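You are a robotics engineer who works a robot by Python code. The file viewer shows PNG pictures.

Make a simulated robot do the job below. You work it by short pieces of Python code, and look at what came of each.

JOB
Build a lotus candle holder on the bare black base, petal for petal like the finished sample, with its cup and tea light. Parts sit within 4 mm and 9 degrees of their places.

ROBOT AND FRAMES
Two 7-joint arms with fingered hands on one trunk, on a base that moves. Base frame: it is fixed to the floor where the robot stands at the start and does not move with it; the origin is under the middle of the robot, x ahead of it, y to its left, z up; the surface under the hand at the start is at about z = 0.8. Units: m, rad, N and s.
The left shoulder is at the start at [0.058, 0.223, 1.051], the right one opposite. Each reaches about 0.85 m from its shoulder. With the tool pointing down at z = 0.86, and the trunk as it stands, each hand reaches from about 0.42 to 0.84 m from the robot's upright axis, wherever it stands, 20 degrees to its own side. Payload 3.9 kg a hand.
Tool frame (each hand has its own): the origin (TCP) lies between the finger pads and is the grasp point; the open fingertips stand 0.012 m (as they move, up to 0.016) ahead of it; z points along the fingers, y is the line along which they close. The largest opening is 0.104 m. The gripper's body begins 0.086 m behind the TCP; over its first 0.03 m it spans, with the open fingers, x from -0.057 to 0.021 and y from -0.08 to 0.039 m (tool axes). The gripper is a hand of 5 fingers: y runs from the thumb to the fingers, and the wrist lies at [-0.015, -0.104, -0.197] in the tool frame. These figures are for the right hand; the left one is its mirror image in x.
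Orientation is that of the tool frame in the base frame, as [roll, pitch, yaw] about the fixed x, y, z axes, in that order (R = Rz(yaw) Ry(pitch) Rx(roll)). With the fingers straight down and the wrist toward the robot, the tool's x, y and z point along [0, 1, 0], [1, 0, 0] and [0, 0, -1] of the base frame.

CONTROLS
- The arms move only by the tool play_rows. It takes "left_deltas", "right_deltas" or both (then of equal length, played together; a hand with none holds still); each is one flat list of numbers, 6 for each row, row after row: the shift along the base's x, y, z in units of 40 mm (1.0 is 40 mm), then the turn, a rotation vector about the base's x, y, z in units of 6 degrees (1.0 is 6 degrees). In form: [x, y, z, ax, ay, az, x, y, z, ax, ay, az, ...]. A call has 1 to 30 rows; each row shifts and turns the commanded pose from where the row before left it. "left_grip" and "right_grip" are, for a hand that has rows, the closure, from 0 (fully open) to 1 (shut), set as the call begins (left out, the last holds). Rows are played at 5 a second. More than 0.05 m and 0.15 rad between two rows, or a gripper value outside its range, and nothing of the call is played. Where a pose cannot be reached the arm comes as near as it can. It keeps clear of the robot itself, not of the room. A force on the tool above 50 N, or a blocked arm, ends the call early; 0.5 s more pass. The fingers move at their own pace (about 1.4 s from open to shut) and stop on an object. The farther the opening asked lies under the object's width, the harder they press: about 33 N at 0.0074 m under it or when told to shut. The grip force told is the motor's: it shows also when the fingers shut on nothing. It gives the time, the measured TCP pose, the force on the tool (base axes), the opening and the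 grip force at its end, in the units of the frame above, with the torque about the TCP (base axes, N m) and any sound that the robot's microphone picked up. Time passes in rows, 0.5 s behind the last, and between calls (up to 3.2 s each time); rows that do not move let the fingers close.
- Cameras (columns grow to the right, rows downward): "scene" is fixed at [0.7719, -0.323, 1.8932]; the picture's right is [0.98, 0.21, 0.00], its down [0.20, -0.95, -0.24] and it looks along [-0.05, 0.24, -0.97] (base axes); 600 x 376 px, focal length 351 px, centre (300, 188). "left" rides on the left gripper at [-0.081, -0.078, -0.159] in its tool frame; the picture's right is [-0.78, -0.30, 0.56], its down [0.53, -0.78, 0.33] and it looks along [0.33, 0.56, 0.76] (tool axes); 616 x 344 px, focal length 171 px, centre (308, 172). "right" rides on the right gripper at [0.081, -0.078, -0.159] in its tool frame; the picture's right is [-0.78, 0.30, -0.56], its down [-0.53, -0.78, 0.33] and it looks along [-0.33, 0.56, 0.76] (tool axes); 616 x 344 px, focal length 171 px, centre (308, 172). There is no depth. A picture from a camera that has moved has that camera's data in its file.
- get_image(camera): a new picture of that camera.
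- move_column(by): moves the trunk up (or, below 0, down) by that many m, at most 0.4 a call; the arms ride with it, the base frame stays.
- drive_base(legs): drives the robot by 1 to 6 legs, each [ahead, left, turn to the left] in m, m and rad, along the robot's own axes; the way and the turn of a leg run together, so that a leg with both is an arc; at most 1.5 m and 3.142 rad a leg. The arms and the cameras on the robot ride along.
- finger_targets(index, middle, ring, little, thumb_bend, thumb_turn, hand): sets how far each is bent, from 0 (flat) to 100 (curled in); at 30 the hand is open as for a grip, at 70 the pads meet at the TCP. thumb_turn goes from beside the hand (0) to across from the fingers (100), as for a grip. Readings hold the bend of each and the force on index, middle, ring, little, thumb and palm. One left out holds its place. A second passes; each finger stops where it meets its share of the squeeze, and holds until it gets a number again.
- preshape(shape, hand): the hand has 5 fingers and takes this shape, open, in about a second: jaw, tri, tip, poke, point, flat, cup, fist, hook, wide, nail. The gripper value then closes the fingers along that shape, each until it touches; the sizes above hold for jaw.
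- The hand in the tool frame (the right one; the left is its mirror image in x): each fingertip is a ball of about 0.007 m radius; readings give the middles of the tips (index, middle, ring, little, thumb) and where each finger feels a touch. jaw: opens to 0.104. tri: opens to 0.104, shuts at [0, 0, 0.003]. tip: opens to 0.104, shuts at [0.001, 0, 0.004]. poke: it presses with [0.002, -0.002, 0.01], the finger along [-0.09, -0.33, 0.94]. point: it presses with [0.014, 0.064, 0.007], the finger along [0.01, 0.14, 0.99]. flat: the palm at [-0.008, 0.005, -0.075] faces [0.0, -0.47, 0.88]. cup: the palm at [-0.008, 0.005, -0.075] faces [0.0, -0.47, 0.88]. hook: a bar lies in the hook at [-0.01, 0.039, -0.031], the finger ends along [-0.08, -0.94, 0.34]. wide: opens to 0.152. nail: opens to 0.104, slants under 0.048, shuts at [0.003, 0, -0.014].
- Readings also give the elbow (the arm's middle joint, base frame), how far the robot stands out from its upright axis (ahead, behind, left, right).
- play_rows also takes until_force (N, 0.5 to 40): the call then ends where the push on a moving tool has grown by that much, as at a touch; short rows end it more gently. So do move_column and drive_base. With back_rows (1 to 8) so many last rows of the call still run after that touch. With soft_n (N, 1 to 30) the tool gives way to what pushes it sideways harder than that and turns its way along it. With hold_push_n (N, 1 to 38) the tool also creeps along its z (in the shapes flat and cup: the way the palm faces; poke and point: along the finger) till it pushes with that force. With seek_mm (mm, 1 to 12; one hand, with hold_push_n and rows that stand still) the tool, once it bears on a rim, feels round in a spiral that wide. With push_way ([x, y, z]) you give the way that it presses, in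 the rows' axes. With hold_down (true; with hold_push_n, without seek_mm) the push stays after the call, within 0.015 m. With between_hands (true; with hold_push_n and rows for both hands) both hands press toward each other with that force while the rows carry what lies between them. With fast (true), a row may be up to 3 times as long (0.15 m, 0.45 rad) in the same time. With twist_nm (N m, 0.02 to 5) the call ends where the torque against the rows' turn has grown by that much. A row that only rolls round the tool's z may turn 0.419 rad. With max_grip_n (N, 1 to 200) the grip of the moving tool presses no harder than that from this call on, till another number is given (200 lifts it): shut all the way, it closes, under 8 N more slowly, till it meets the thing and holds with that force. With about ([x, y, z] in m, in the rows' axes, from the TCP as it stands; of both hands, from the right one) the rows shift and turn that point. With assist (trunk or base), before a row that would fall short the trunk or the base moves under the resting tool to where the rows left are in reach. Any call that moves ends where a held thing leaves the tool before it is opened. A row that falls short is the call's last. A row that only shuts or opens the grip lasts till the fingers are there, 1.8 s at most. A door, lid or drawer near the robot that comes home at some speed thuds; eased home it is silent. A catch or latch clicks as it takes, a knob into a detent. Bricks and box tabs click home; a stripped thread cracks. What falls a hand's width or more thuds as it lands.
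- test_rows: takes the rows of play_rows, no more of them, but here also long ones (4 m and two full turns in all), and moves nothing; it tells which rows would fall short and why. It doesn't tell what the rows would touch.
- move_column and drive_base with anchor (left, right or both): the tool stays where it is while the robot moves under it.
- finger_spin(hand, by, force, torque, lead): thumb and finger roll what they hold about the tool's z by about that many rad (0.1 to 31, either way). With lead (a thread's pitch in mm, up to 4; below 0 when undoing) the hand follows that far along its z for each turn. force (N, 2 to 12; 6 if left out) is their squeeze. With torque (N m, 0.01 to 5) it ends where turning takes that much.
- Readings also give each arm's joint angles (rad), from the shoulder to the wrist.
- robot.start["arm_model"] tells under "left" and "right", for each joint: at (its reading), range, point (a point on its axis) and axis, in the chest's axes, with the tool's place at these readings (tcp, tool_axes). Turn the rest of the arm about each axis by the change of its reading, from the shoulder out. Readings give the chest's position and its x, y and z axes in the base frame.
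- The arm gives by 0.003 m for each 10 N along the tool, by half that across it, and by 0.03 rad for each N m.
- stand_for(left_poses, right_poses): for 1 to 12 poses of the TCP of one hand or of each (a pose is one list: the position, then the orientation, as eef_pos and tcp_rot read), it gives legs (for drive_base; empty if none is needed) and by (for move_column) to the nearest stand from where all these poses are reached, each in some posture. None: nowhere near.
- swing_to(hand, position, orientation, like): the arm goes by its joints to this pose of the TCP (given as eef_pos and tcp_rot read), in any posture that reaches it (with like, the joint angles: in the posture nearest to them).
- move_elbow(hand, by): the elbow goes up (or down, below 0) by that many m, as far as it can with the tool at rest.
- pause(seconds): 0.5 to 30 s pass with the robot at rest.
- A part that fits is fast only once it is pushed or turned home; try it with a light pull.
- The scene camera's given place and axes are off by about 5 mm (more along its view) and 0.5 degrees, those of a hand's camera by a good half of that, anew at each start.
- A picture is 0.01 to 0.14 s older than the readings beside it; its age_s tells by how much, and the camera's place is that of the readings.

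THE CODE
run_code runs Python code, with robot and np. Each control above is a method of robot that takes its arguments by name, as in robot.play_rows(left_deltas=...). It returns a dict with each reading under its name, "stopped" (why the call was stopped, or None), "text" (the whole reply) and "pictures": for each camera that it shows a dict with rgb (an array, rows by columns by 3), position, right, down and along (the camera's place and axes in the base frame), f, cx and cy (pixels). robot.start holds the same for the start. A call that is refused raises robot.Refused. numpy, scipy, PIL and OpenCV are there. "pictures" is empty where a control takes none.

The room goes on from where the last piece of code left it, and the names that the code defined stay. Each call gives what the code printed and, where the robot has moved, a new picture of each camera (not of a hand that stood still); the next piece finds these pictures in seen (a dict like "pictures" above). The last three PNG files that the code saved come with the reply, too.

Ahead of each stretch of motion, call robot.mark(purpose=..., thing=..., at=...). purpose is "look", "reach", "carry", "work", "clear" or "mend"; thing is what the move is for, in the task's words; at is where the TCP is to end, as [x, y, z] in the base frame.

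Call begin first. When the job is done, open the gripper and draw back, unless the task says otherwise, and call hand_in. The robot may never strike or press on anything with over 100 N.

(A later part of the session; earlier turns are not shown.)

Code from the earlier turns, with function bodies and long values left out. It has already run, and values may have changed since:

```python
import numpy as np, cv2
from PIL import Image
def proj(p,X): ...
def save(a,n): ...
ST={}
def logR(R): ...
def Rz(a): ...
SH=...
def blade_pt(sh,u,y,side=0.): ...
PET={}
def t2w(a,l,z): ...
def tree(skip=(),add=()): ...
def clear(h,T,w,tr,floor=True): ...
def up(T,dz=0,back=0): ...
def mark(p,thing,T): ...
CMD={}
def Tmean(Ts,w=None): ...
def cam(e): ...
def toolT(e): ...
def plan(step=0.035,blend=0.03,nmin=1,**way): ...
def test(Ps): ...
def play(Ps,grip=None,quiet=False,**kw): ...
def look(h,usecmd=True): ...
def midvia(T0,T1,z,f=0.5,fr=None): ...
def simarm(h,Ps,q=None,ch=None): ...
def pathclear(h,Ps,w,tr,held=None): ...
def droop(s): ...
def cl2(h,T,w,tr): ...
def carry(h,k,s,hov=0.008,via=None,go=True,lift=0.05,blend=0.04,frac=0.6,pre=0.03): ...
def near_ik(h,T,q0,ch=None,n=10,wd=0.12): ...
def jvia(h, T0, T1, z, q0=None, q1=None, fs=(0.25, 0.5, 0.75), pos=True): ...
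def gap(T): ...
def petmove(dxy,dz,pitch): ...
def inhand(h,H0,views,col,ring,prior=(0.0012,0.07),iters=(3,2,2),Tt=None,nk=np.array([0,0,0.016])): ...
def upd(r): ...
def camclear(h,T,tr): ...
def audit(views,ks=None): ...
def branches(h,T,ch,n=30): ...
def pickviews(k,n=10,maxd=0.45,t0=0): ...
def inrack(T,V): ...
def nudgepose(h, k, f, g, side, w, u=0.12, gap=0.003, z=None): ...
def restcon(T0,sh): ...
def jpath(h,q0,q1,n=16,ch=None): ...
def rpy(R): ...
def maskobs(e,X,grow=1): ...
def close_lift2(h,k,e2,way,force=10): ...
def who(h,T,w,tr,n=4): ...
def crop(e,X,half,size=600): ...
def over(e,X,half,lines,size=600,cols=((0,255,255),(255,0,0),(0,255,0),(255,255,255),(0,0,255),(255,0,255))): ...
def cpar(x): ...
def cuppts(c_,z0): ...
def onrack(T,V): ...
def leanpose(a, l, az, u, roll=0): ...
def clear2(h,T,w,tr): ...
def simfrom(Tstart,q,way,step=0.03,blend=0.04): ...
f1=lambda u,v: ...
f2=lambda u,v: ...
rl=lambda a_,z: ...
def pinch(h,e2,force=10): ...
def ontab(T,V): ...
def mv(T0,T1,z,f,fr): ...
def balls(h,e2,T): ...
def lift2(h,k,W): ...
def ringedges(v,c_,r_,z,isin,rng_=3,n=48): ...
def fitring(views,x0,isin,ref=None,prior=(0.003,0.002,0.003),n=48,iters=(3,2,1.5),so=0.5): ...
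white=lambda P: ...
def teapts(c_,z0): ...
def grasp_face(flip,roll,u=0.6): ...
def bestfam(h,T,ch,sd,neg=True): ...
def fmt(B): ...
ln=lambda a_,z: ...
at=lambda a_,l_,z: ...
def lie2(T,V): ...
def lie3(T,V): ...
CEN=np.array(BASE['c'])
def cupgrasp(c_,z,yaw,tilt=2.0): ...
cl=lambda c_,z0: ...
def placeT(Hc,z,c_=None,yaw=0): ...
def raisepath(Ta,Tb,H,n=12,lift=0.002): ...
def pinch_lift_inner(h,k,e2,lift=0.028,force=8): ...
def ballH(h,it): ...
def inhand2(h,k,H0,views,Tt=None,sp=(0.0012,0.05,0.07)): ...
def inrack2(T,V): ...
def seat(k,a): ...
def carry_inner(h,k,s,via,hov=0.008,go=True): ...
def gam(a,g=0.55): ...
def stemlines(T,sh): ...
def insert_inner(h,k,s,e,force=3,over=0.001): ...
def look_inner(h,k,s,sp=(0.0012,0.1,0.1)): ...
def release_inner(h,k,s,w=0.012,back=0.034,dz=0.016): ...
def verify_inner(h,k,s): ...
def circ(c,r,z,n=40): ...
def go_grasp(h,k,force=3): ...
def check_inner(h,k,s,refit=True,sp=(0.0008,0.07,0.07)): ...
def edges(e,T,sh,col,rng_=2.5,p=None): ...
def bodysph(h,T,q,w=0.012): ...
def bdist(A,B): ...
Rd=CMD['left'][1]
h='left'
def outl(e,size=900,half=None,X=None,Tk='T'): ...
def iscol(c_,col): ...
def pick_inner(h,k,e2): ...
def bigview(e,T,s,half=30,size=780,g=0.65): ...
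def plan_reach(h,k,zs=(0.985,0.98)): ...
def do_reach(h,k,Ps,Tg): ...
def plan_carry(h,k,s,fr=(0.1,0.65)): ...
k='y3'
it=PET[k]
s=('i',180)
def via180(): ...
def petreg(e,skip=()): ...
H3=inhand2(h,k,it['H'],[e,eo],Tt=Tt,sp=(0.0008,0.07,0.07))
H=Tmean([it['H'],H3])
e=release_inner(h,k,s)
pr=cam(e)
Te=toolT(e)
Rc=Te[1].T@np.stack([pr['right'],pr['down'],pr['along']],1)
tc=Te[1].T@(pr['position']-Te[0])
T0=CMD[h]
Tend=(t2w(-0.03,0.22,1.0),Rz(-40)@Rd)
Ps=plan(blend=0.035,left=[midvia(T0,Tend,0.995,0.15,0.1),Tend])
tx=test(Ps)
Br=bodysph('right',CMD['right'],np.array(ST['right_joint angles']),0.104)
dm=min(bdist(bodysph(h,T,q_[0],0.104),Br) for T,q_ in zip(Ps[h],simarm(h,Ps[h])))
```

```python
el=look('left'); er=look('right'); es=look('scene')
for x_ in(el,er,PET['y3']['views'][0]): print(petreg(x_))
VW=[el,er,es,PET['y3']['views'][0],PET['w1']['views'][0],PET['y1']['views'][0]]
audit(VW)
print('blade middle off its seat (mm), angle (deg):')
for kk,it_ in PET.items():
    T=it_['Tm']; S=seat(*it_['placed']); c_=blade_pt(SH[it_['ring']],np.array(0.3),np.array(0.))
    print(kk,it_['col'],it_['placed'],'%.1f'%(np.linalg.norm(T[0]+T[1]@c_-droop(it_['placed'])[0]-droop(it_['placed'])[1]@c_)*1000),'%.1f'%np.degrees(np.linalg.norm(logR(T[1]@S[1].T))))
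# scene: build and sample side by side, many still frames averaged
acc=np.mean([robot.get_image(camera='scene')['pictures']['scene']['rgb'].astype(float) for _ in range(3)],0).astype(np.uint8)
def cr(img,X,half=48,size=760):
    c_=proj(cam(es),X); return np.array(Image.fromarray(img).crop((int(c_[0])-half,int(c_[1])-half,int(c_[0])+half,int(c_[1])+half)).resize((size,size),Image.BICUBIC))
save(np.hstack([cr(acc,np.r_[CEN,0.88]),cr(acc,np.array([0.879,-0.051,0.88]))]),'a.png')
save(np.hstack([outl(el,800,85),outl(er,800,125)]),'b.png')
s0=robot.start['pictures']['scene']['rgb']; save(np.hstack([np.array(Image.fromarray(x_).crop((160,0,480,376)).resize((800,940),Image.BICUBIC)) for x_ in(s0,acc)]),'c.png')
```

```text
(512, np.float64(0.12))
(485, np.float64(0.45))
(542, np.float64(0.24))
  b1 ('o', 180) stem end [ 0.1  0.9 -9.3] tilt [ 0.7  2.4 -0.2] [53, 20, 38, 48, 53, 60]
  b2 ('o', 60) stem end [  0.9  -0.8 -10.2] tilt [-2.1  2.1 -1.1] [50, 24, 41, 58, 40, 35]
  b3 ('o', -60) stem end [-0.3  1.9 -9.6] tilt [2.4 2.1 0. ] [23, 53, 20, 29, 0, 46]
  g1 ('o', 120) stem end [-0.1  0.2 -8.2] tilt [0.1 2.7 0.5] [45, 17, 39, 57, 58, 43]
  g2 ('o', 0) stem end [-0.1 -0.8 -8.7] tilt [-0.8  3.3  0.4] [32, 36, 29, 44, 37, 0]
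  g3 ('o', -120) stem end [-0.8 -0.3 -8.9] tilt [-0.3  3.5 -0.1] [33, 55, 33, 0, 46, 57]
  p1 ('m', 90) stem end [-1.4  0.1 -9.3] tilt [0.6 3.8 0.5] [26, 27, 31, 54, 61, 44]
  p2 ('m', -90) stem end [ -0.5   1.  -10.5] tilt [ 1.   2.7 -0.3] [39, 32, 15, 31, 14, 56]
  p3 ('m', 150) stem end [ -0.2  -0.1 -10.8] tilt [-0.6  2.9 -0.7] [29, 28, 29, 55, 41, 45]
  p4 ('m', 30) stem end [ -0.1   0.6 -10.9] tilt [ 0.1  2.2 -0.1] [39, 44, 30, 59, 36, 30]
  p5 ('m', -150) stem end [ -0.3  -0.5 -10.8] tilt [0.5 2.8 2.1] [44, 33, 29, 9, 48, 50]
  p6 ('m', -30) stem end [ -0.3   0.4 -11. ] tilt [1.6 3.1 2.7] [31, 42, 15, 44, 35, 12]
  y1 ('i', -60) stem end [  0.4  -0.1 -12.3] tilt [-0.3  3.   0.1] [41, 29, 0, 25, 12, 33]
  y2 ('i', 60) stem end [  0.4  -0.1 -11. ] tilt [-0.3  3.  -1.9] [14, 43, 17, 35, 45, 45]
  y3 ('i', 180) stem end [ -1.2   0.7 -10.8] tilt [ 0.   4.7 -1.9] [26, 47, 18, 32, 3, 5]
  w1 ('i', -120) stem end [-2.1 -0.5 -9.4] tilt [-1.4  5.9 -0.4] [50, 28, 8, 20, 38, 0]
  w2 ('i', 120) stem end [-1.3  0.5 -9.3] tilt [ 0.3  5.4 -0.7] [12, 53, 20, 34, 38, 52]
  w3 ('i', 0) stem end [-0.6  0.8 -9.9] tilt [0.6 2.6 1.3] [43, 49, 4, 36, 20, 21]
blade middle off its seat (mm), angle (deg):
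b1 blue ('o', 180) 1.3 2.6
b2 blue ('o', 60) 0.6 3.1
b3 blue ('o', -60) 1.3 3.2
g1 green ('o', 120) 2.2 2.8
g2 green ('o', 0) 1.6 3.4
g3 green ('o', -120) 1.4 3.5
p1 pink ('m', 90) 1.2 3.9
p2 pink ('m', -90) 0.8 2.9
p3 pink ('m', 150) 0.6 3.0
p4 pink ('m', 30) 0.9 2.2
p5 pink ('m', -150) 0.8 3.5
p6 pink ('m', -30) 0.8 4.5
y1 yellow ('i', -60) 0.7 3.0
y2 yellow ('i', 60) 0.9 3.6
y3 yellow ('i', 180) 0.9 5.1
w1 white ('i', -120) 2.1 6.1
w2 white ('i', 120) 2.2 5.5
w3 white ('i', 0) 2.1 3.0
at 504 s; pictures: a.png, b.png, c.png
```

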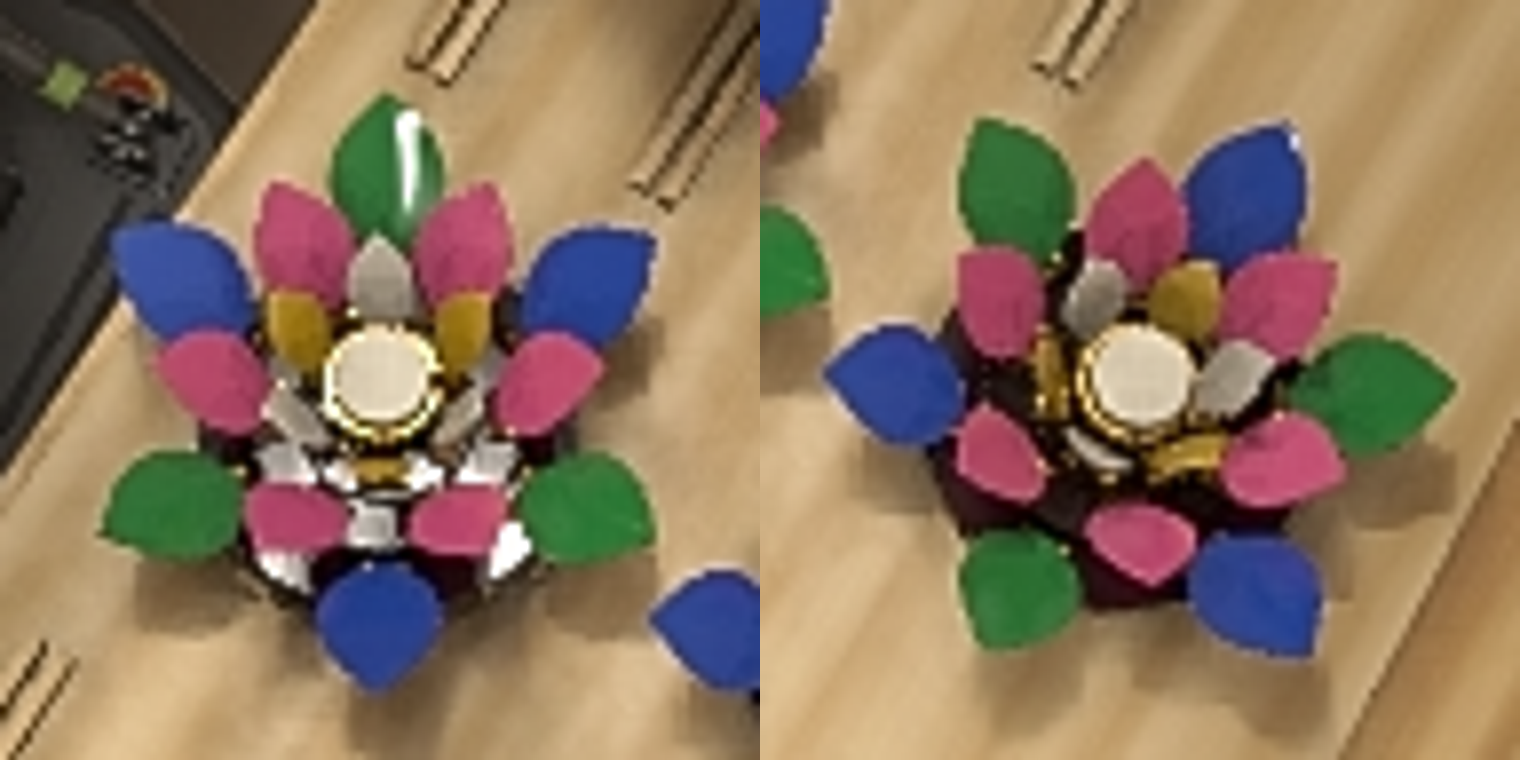

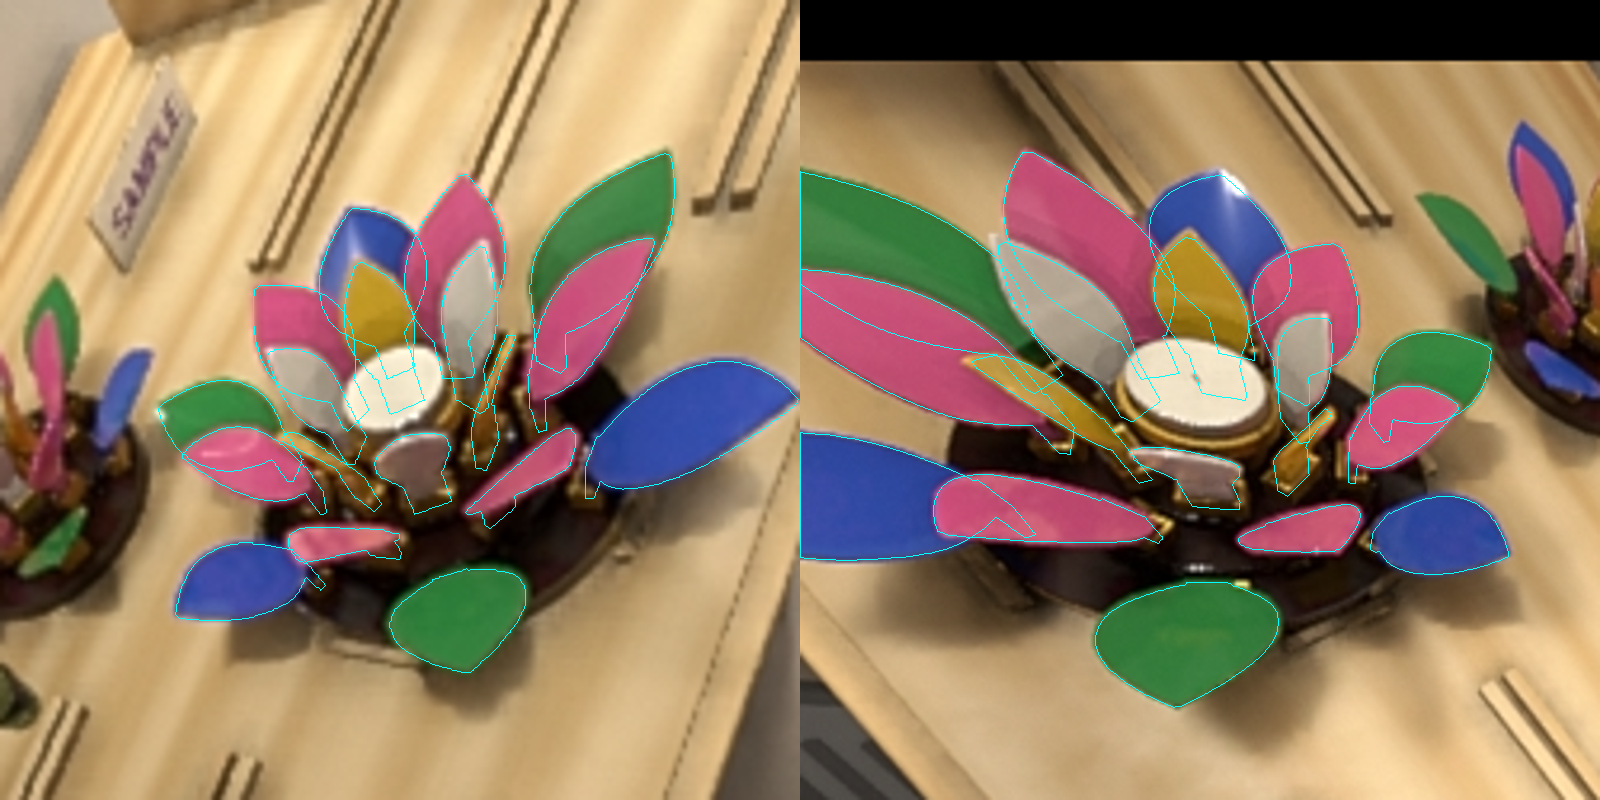

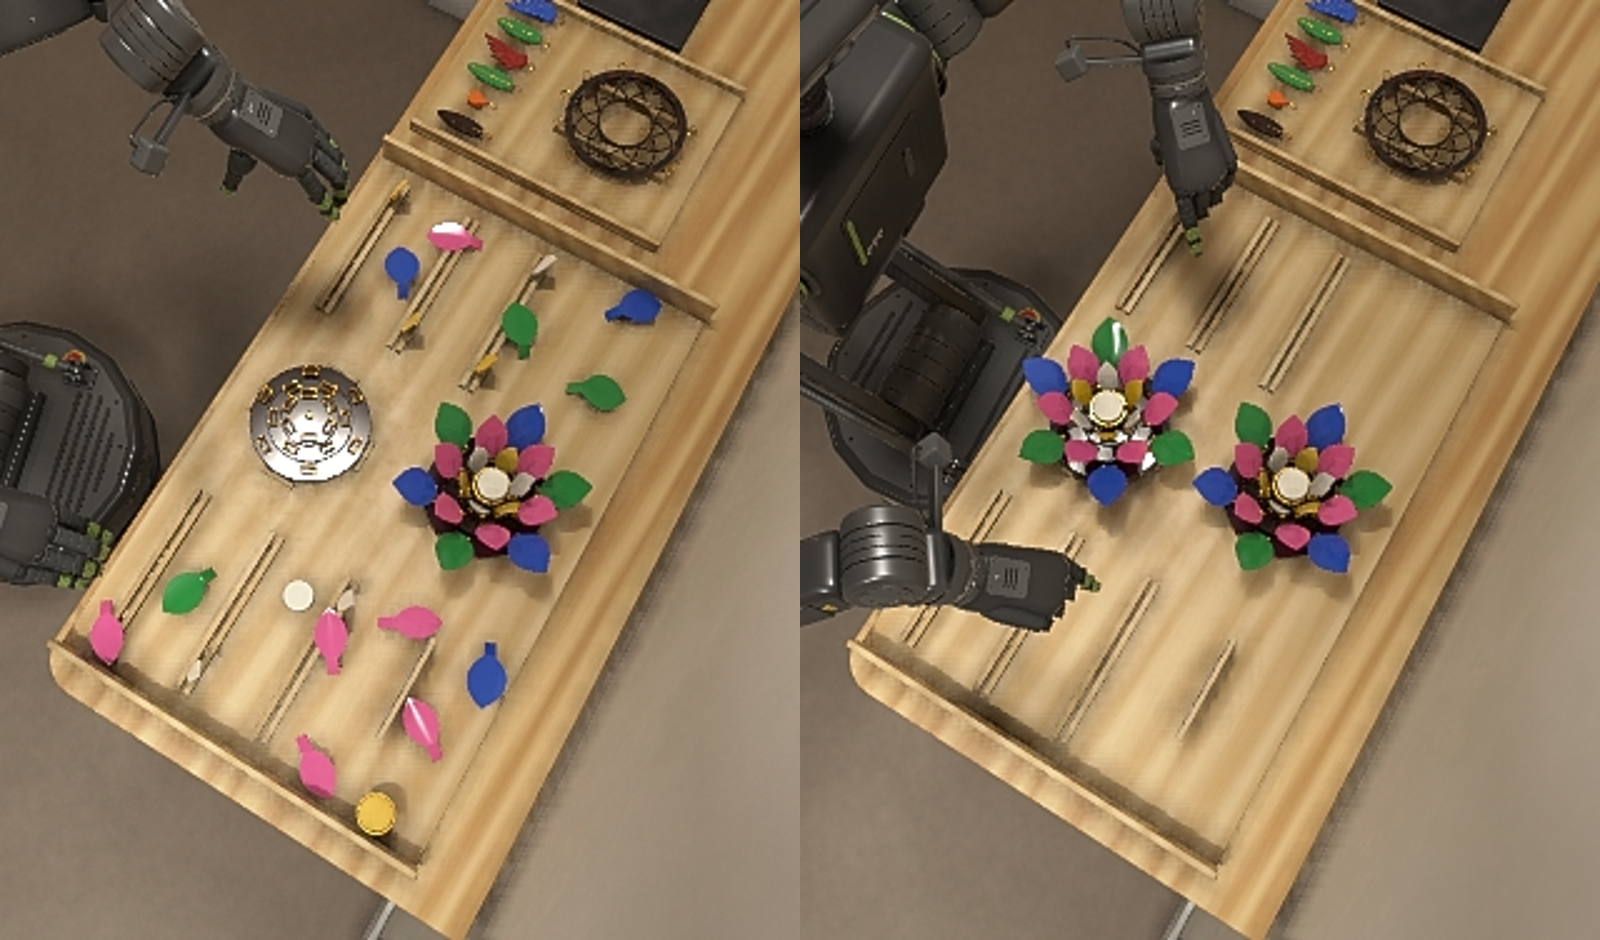

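Request:
hand_in()

```text
Handed in.
```

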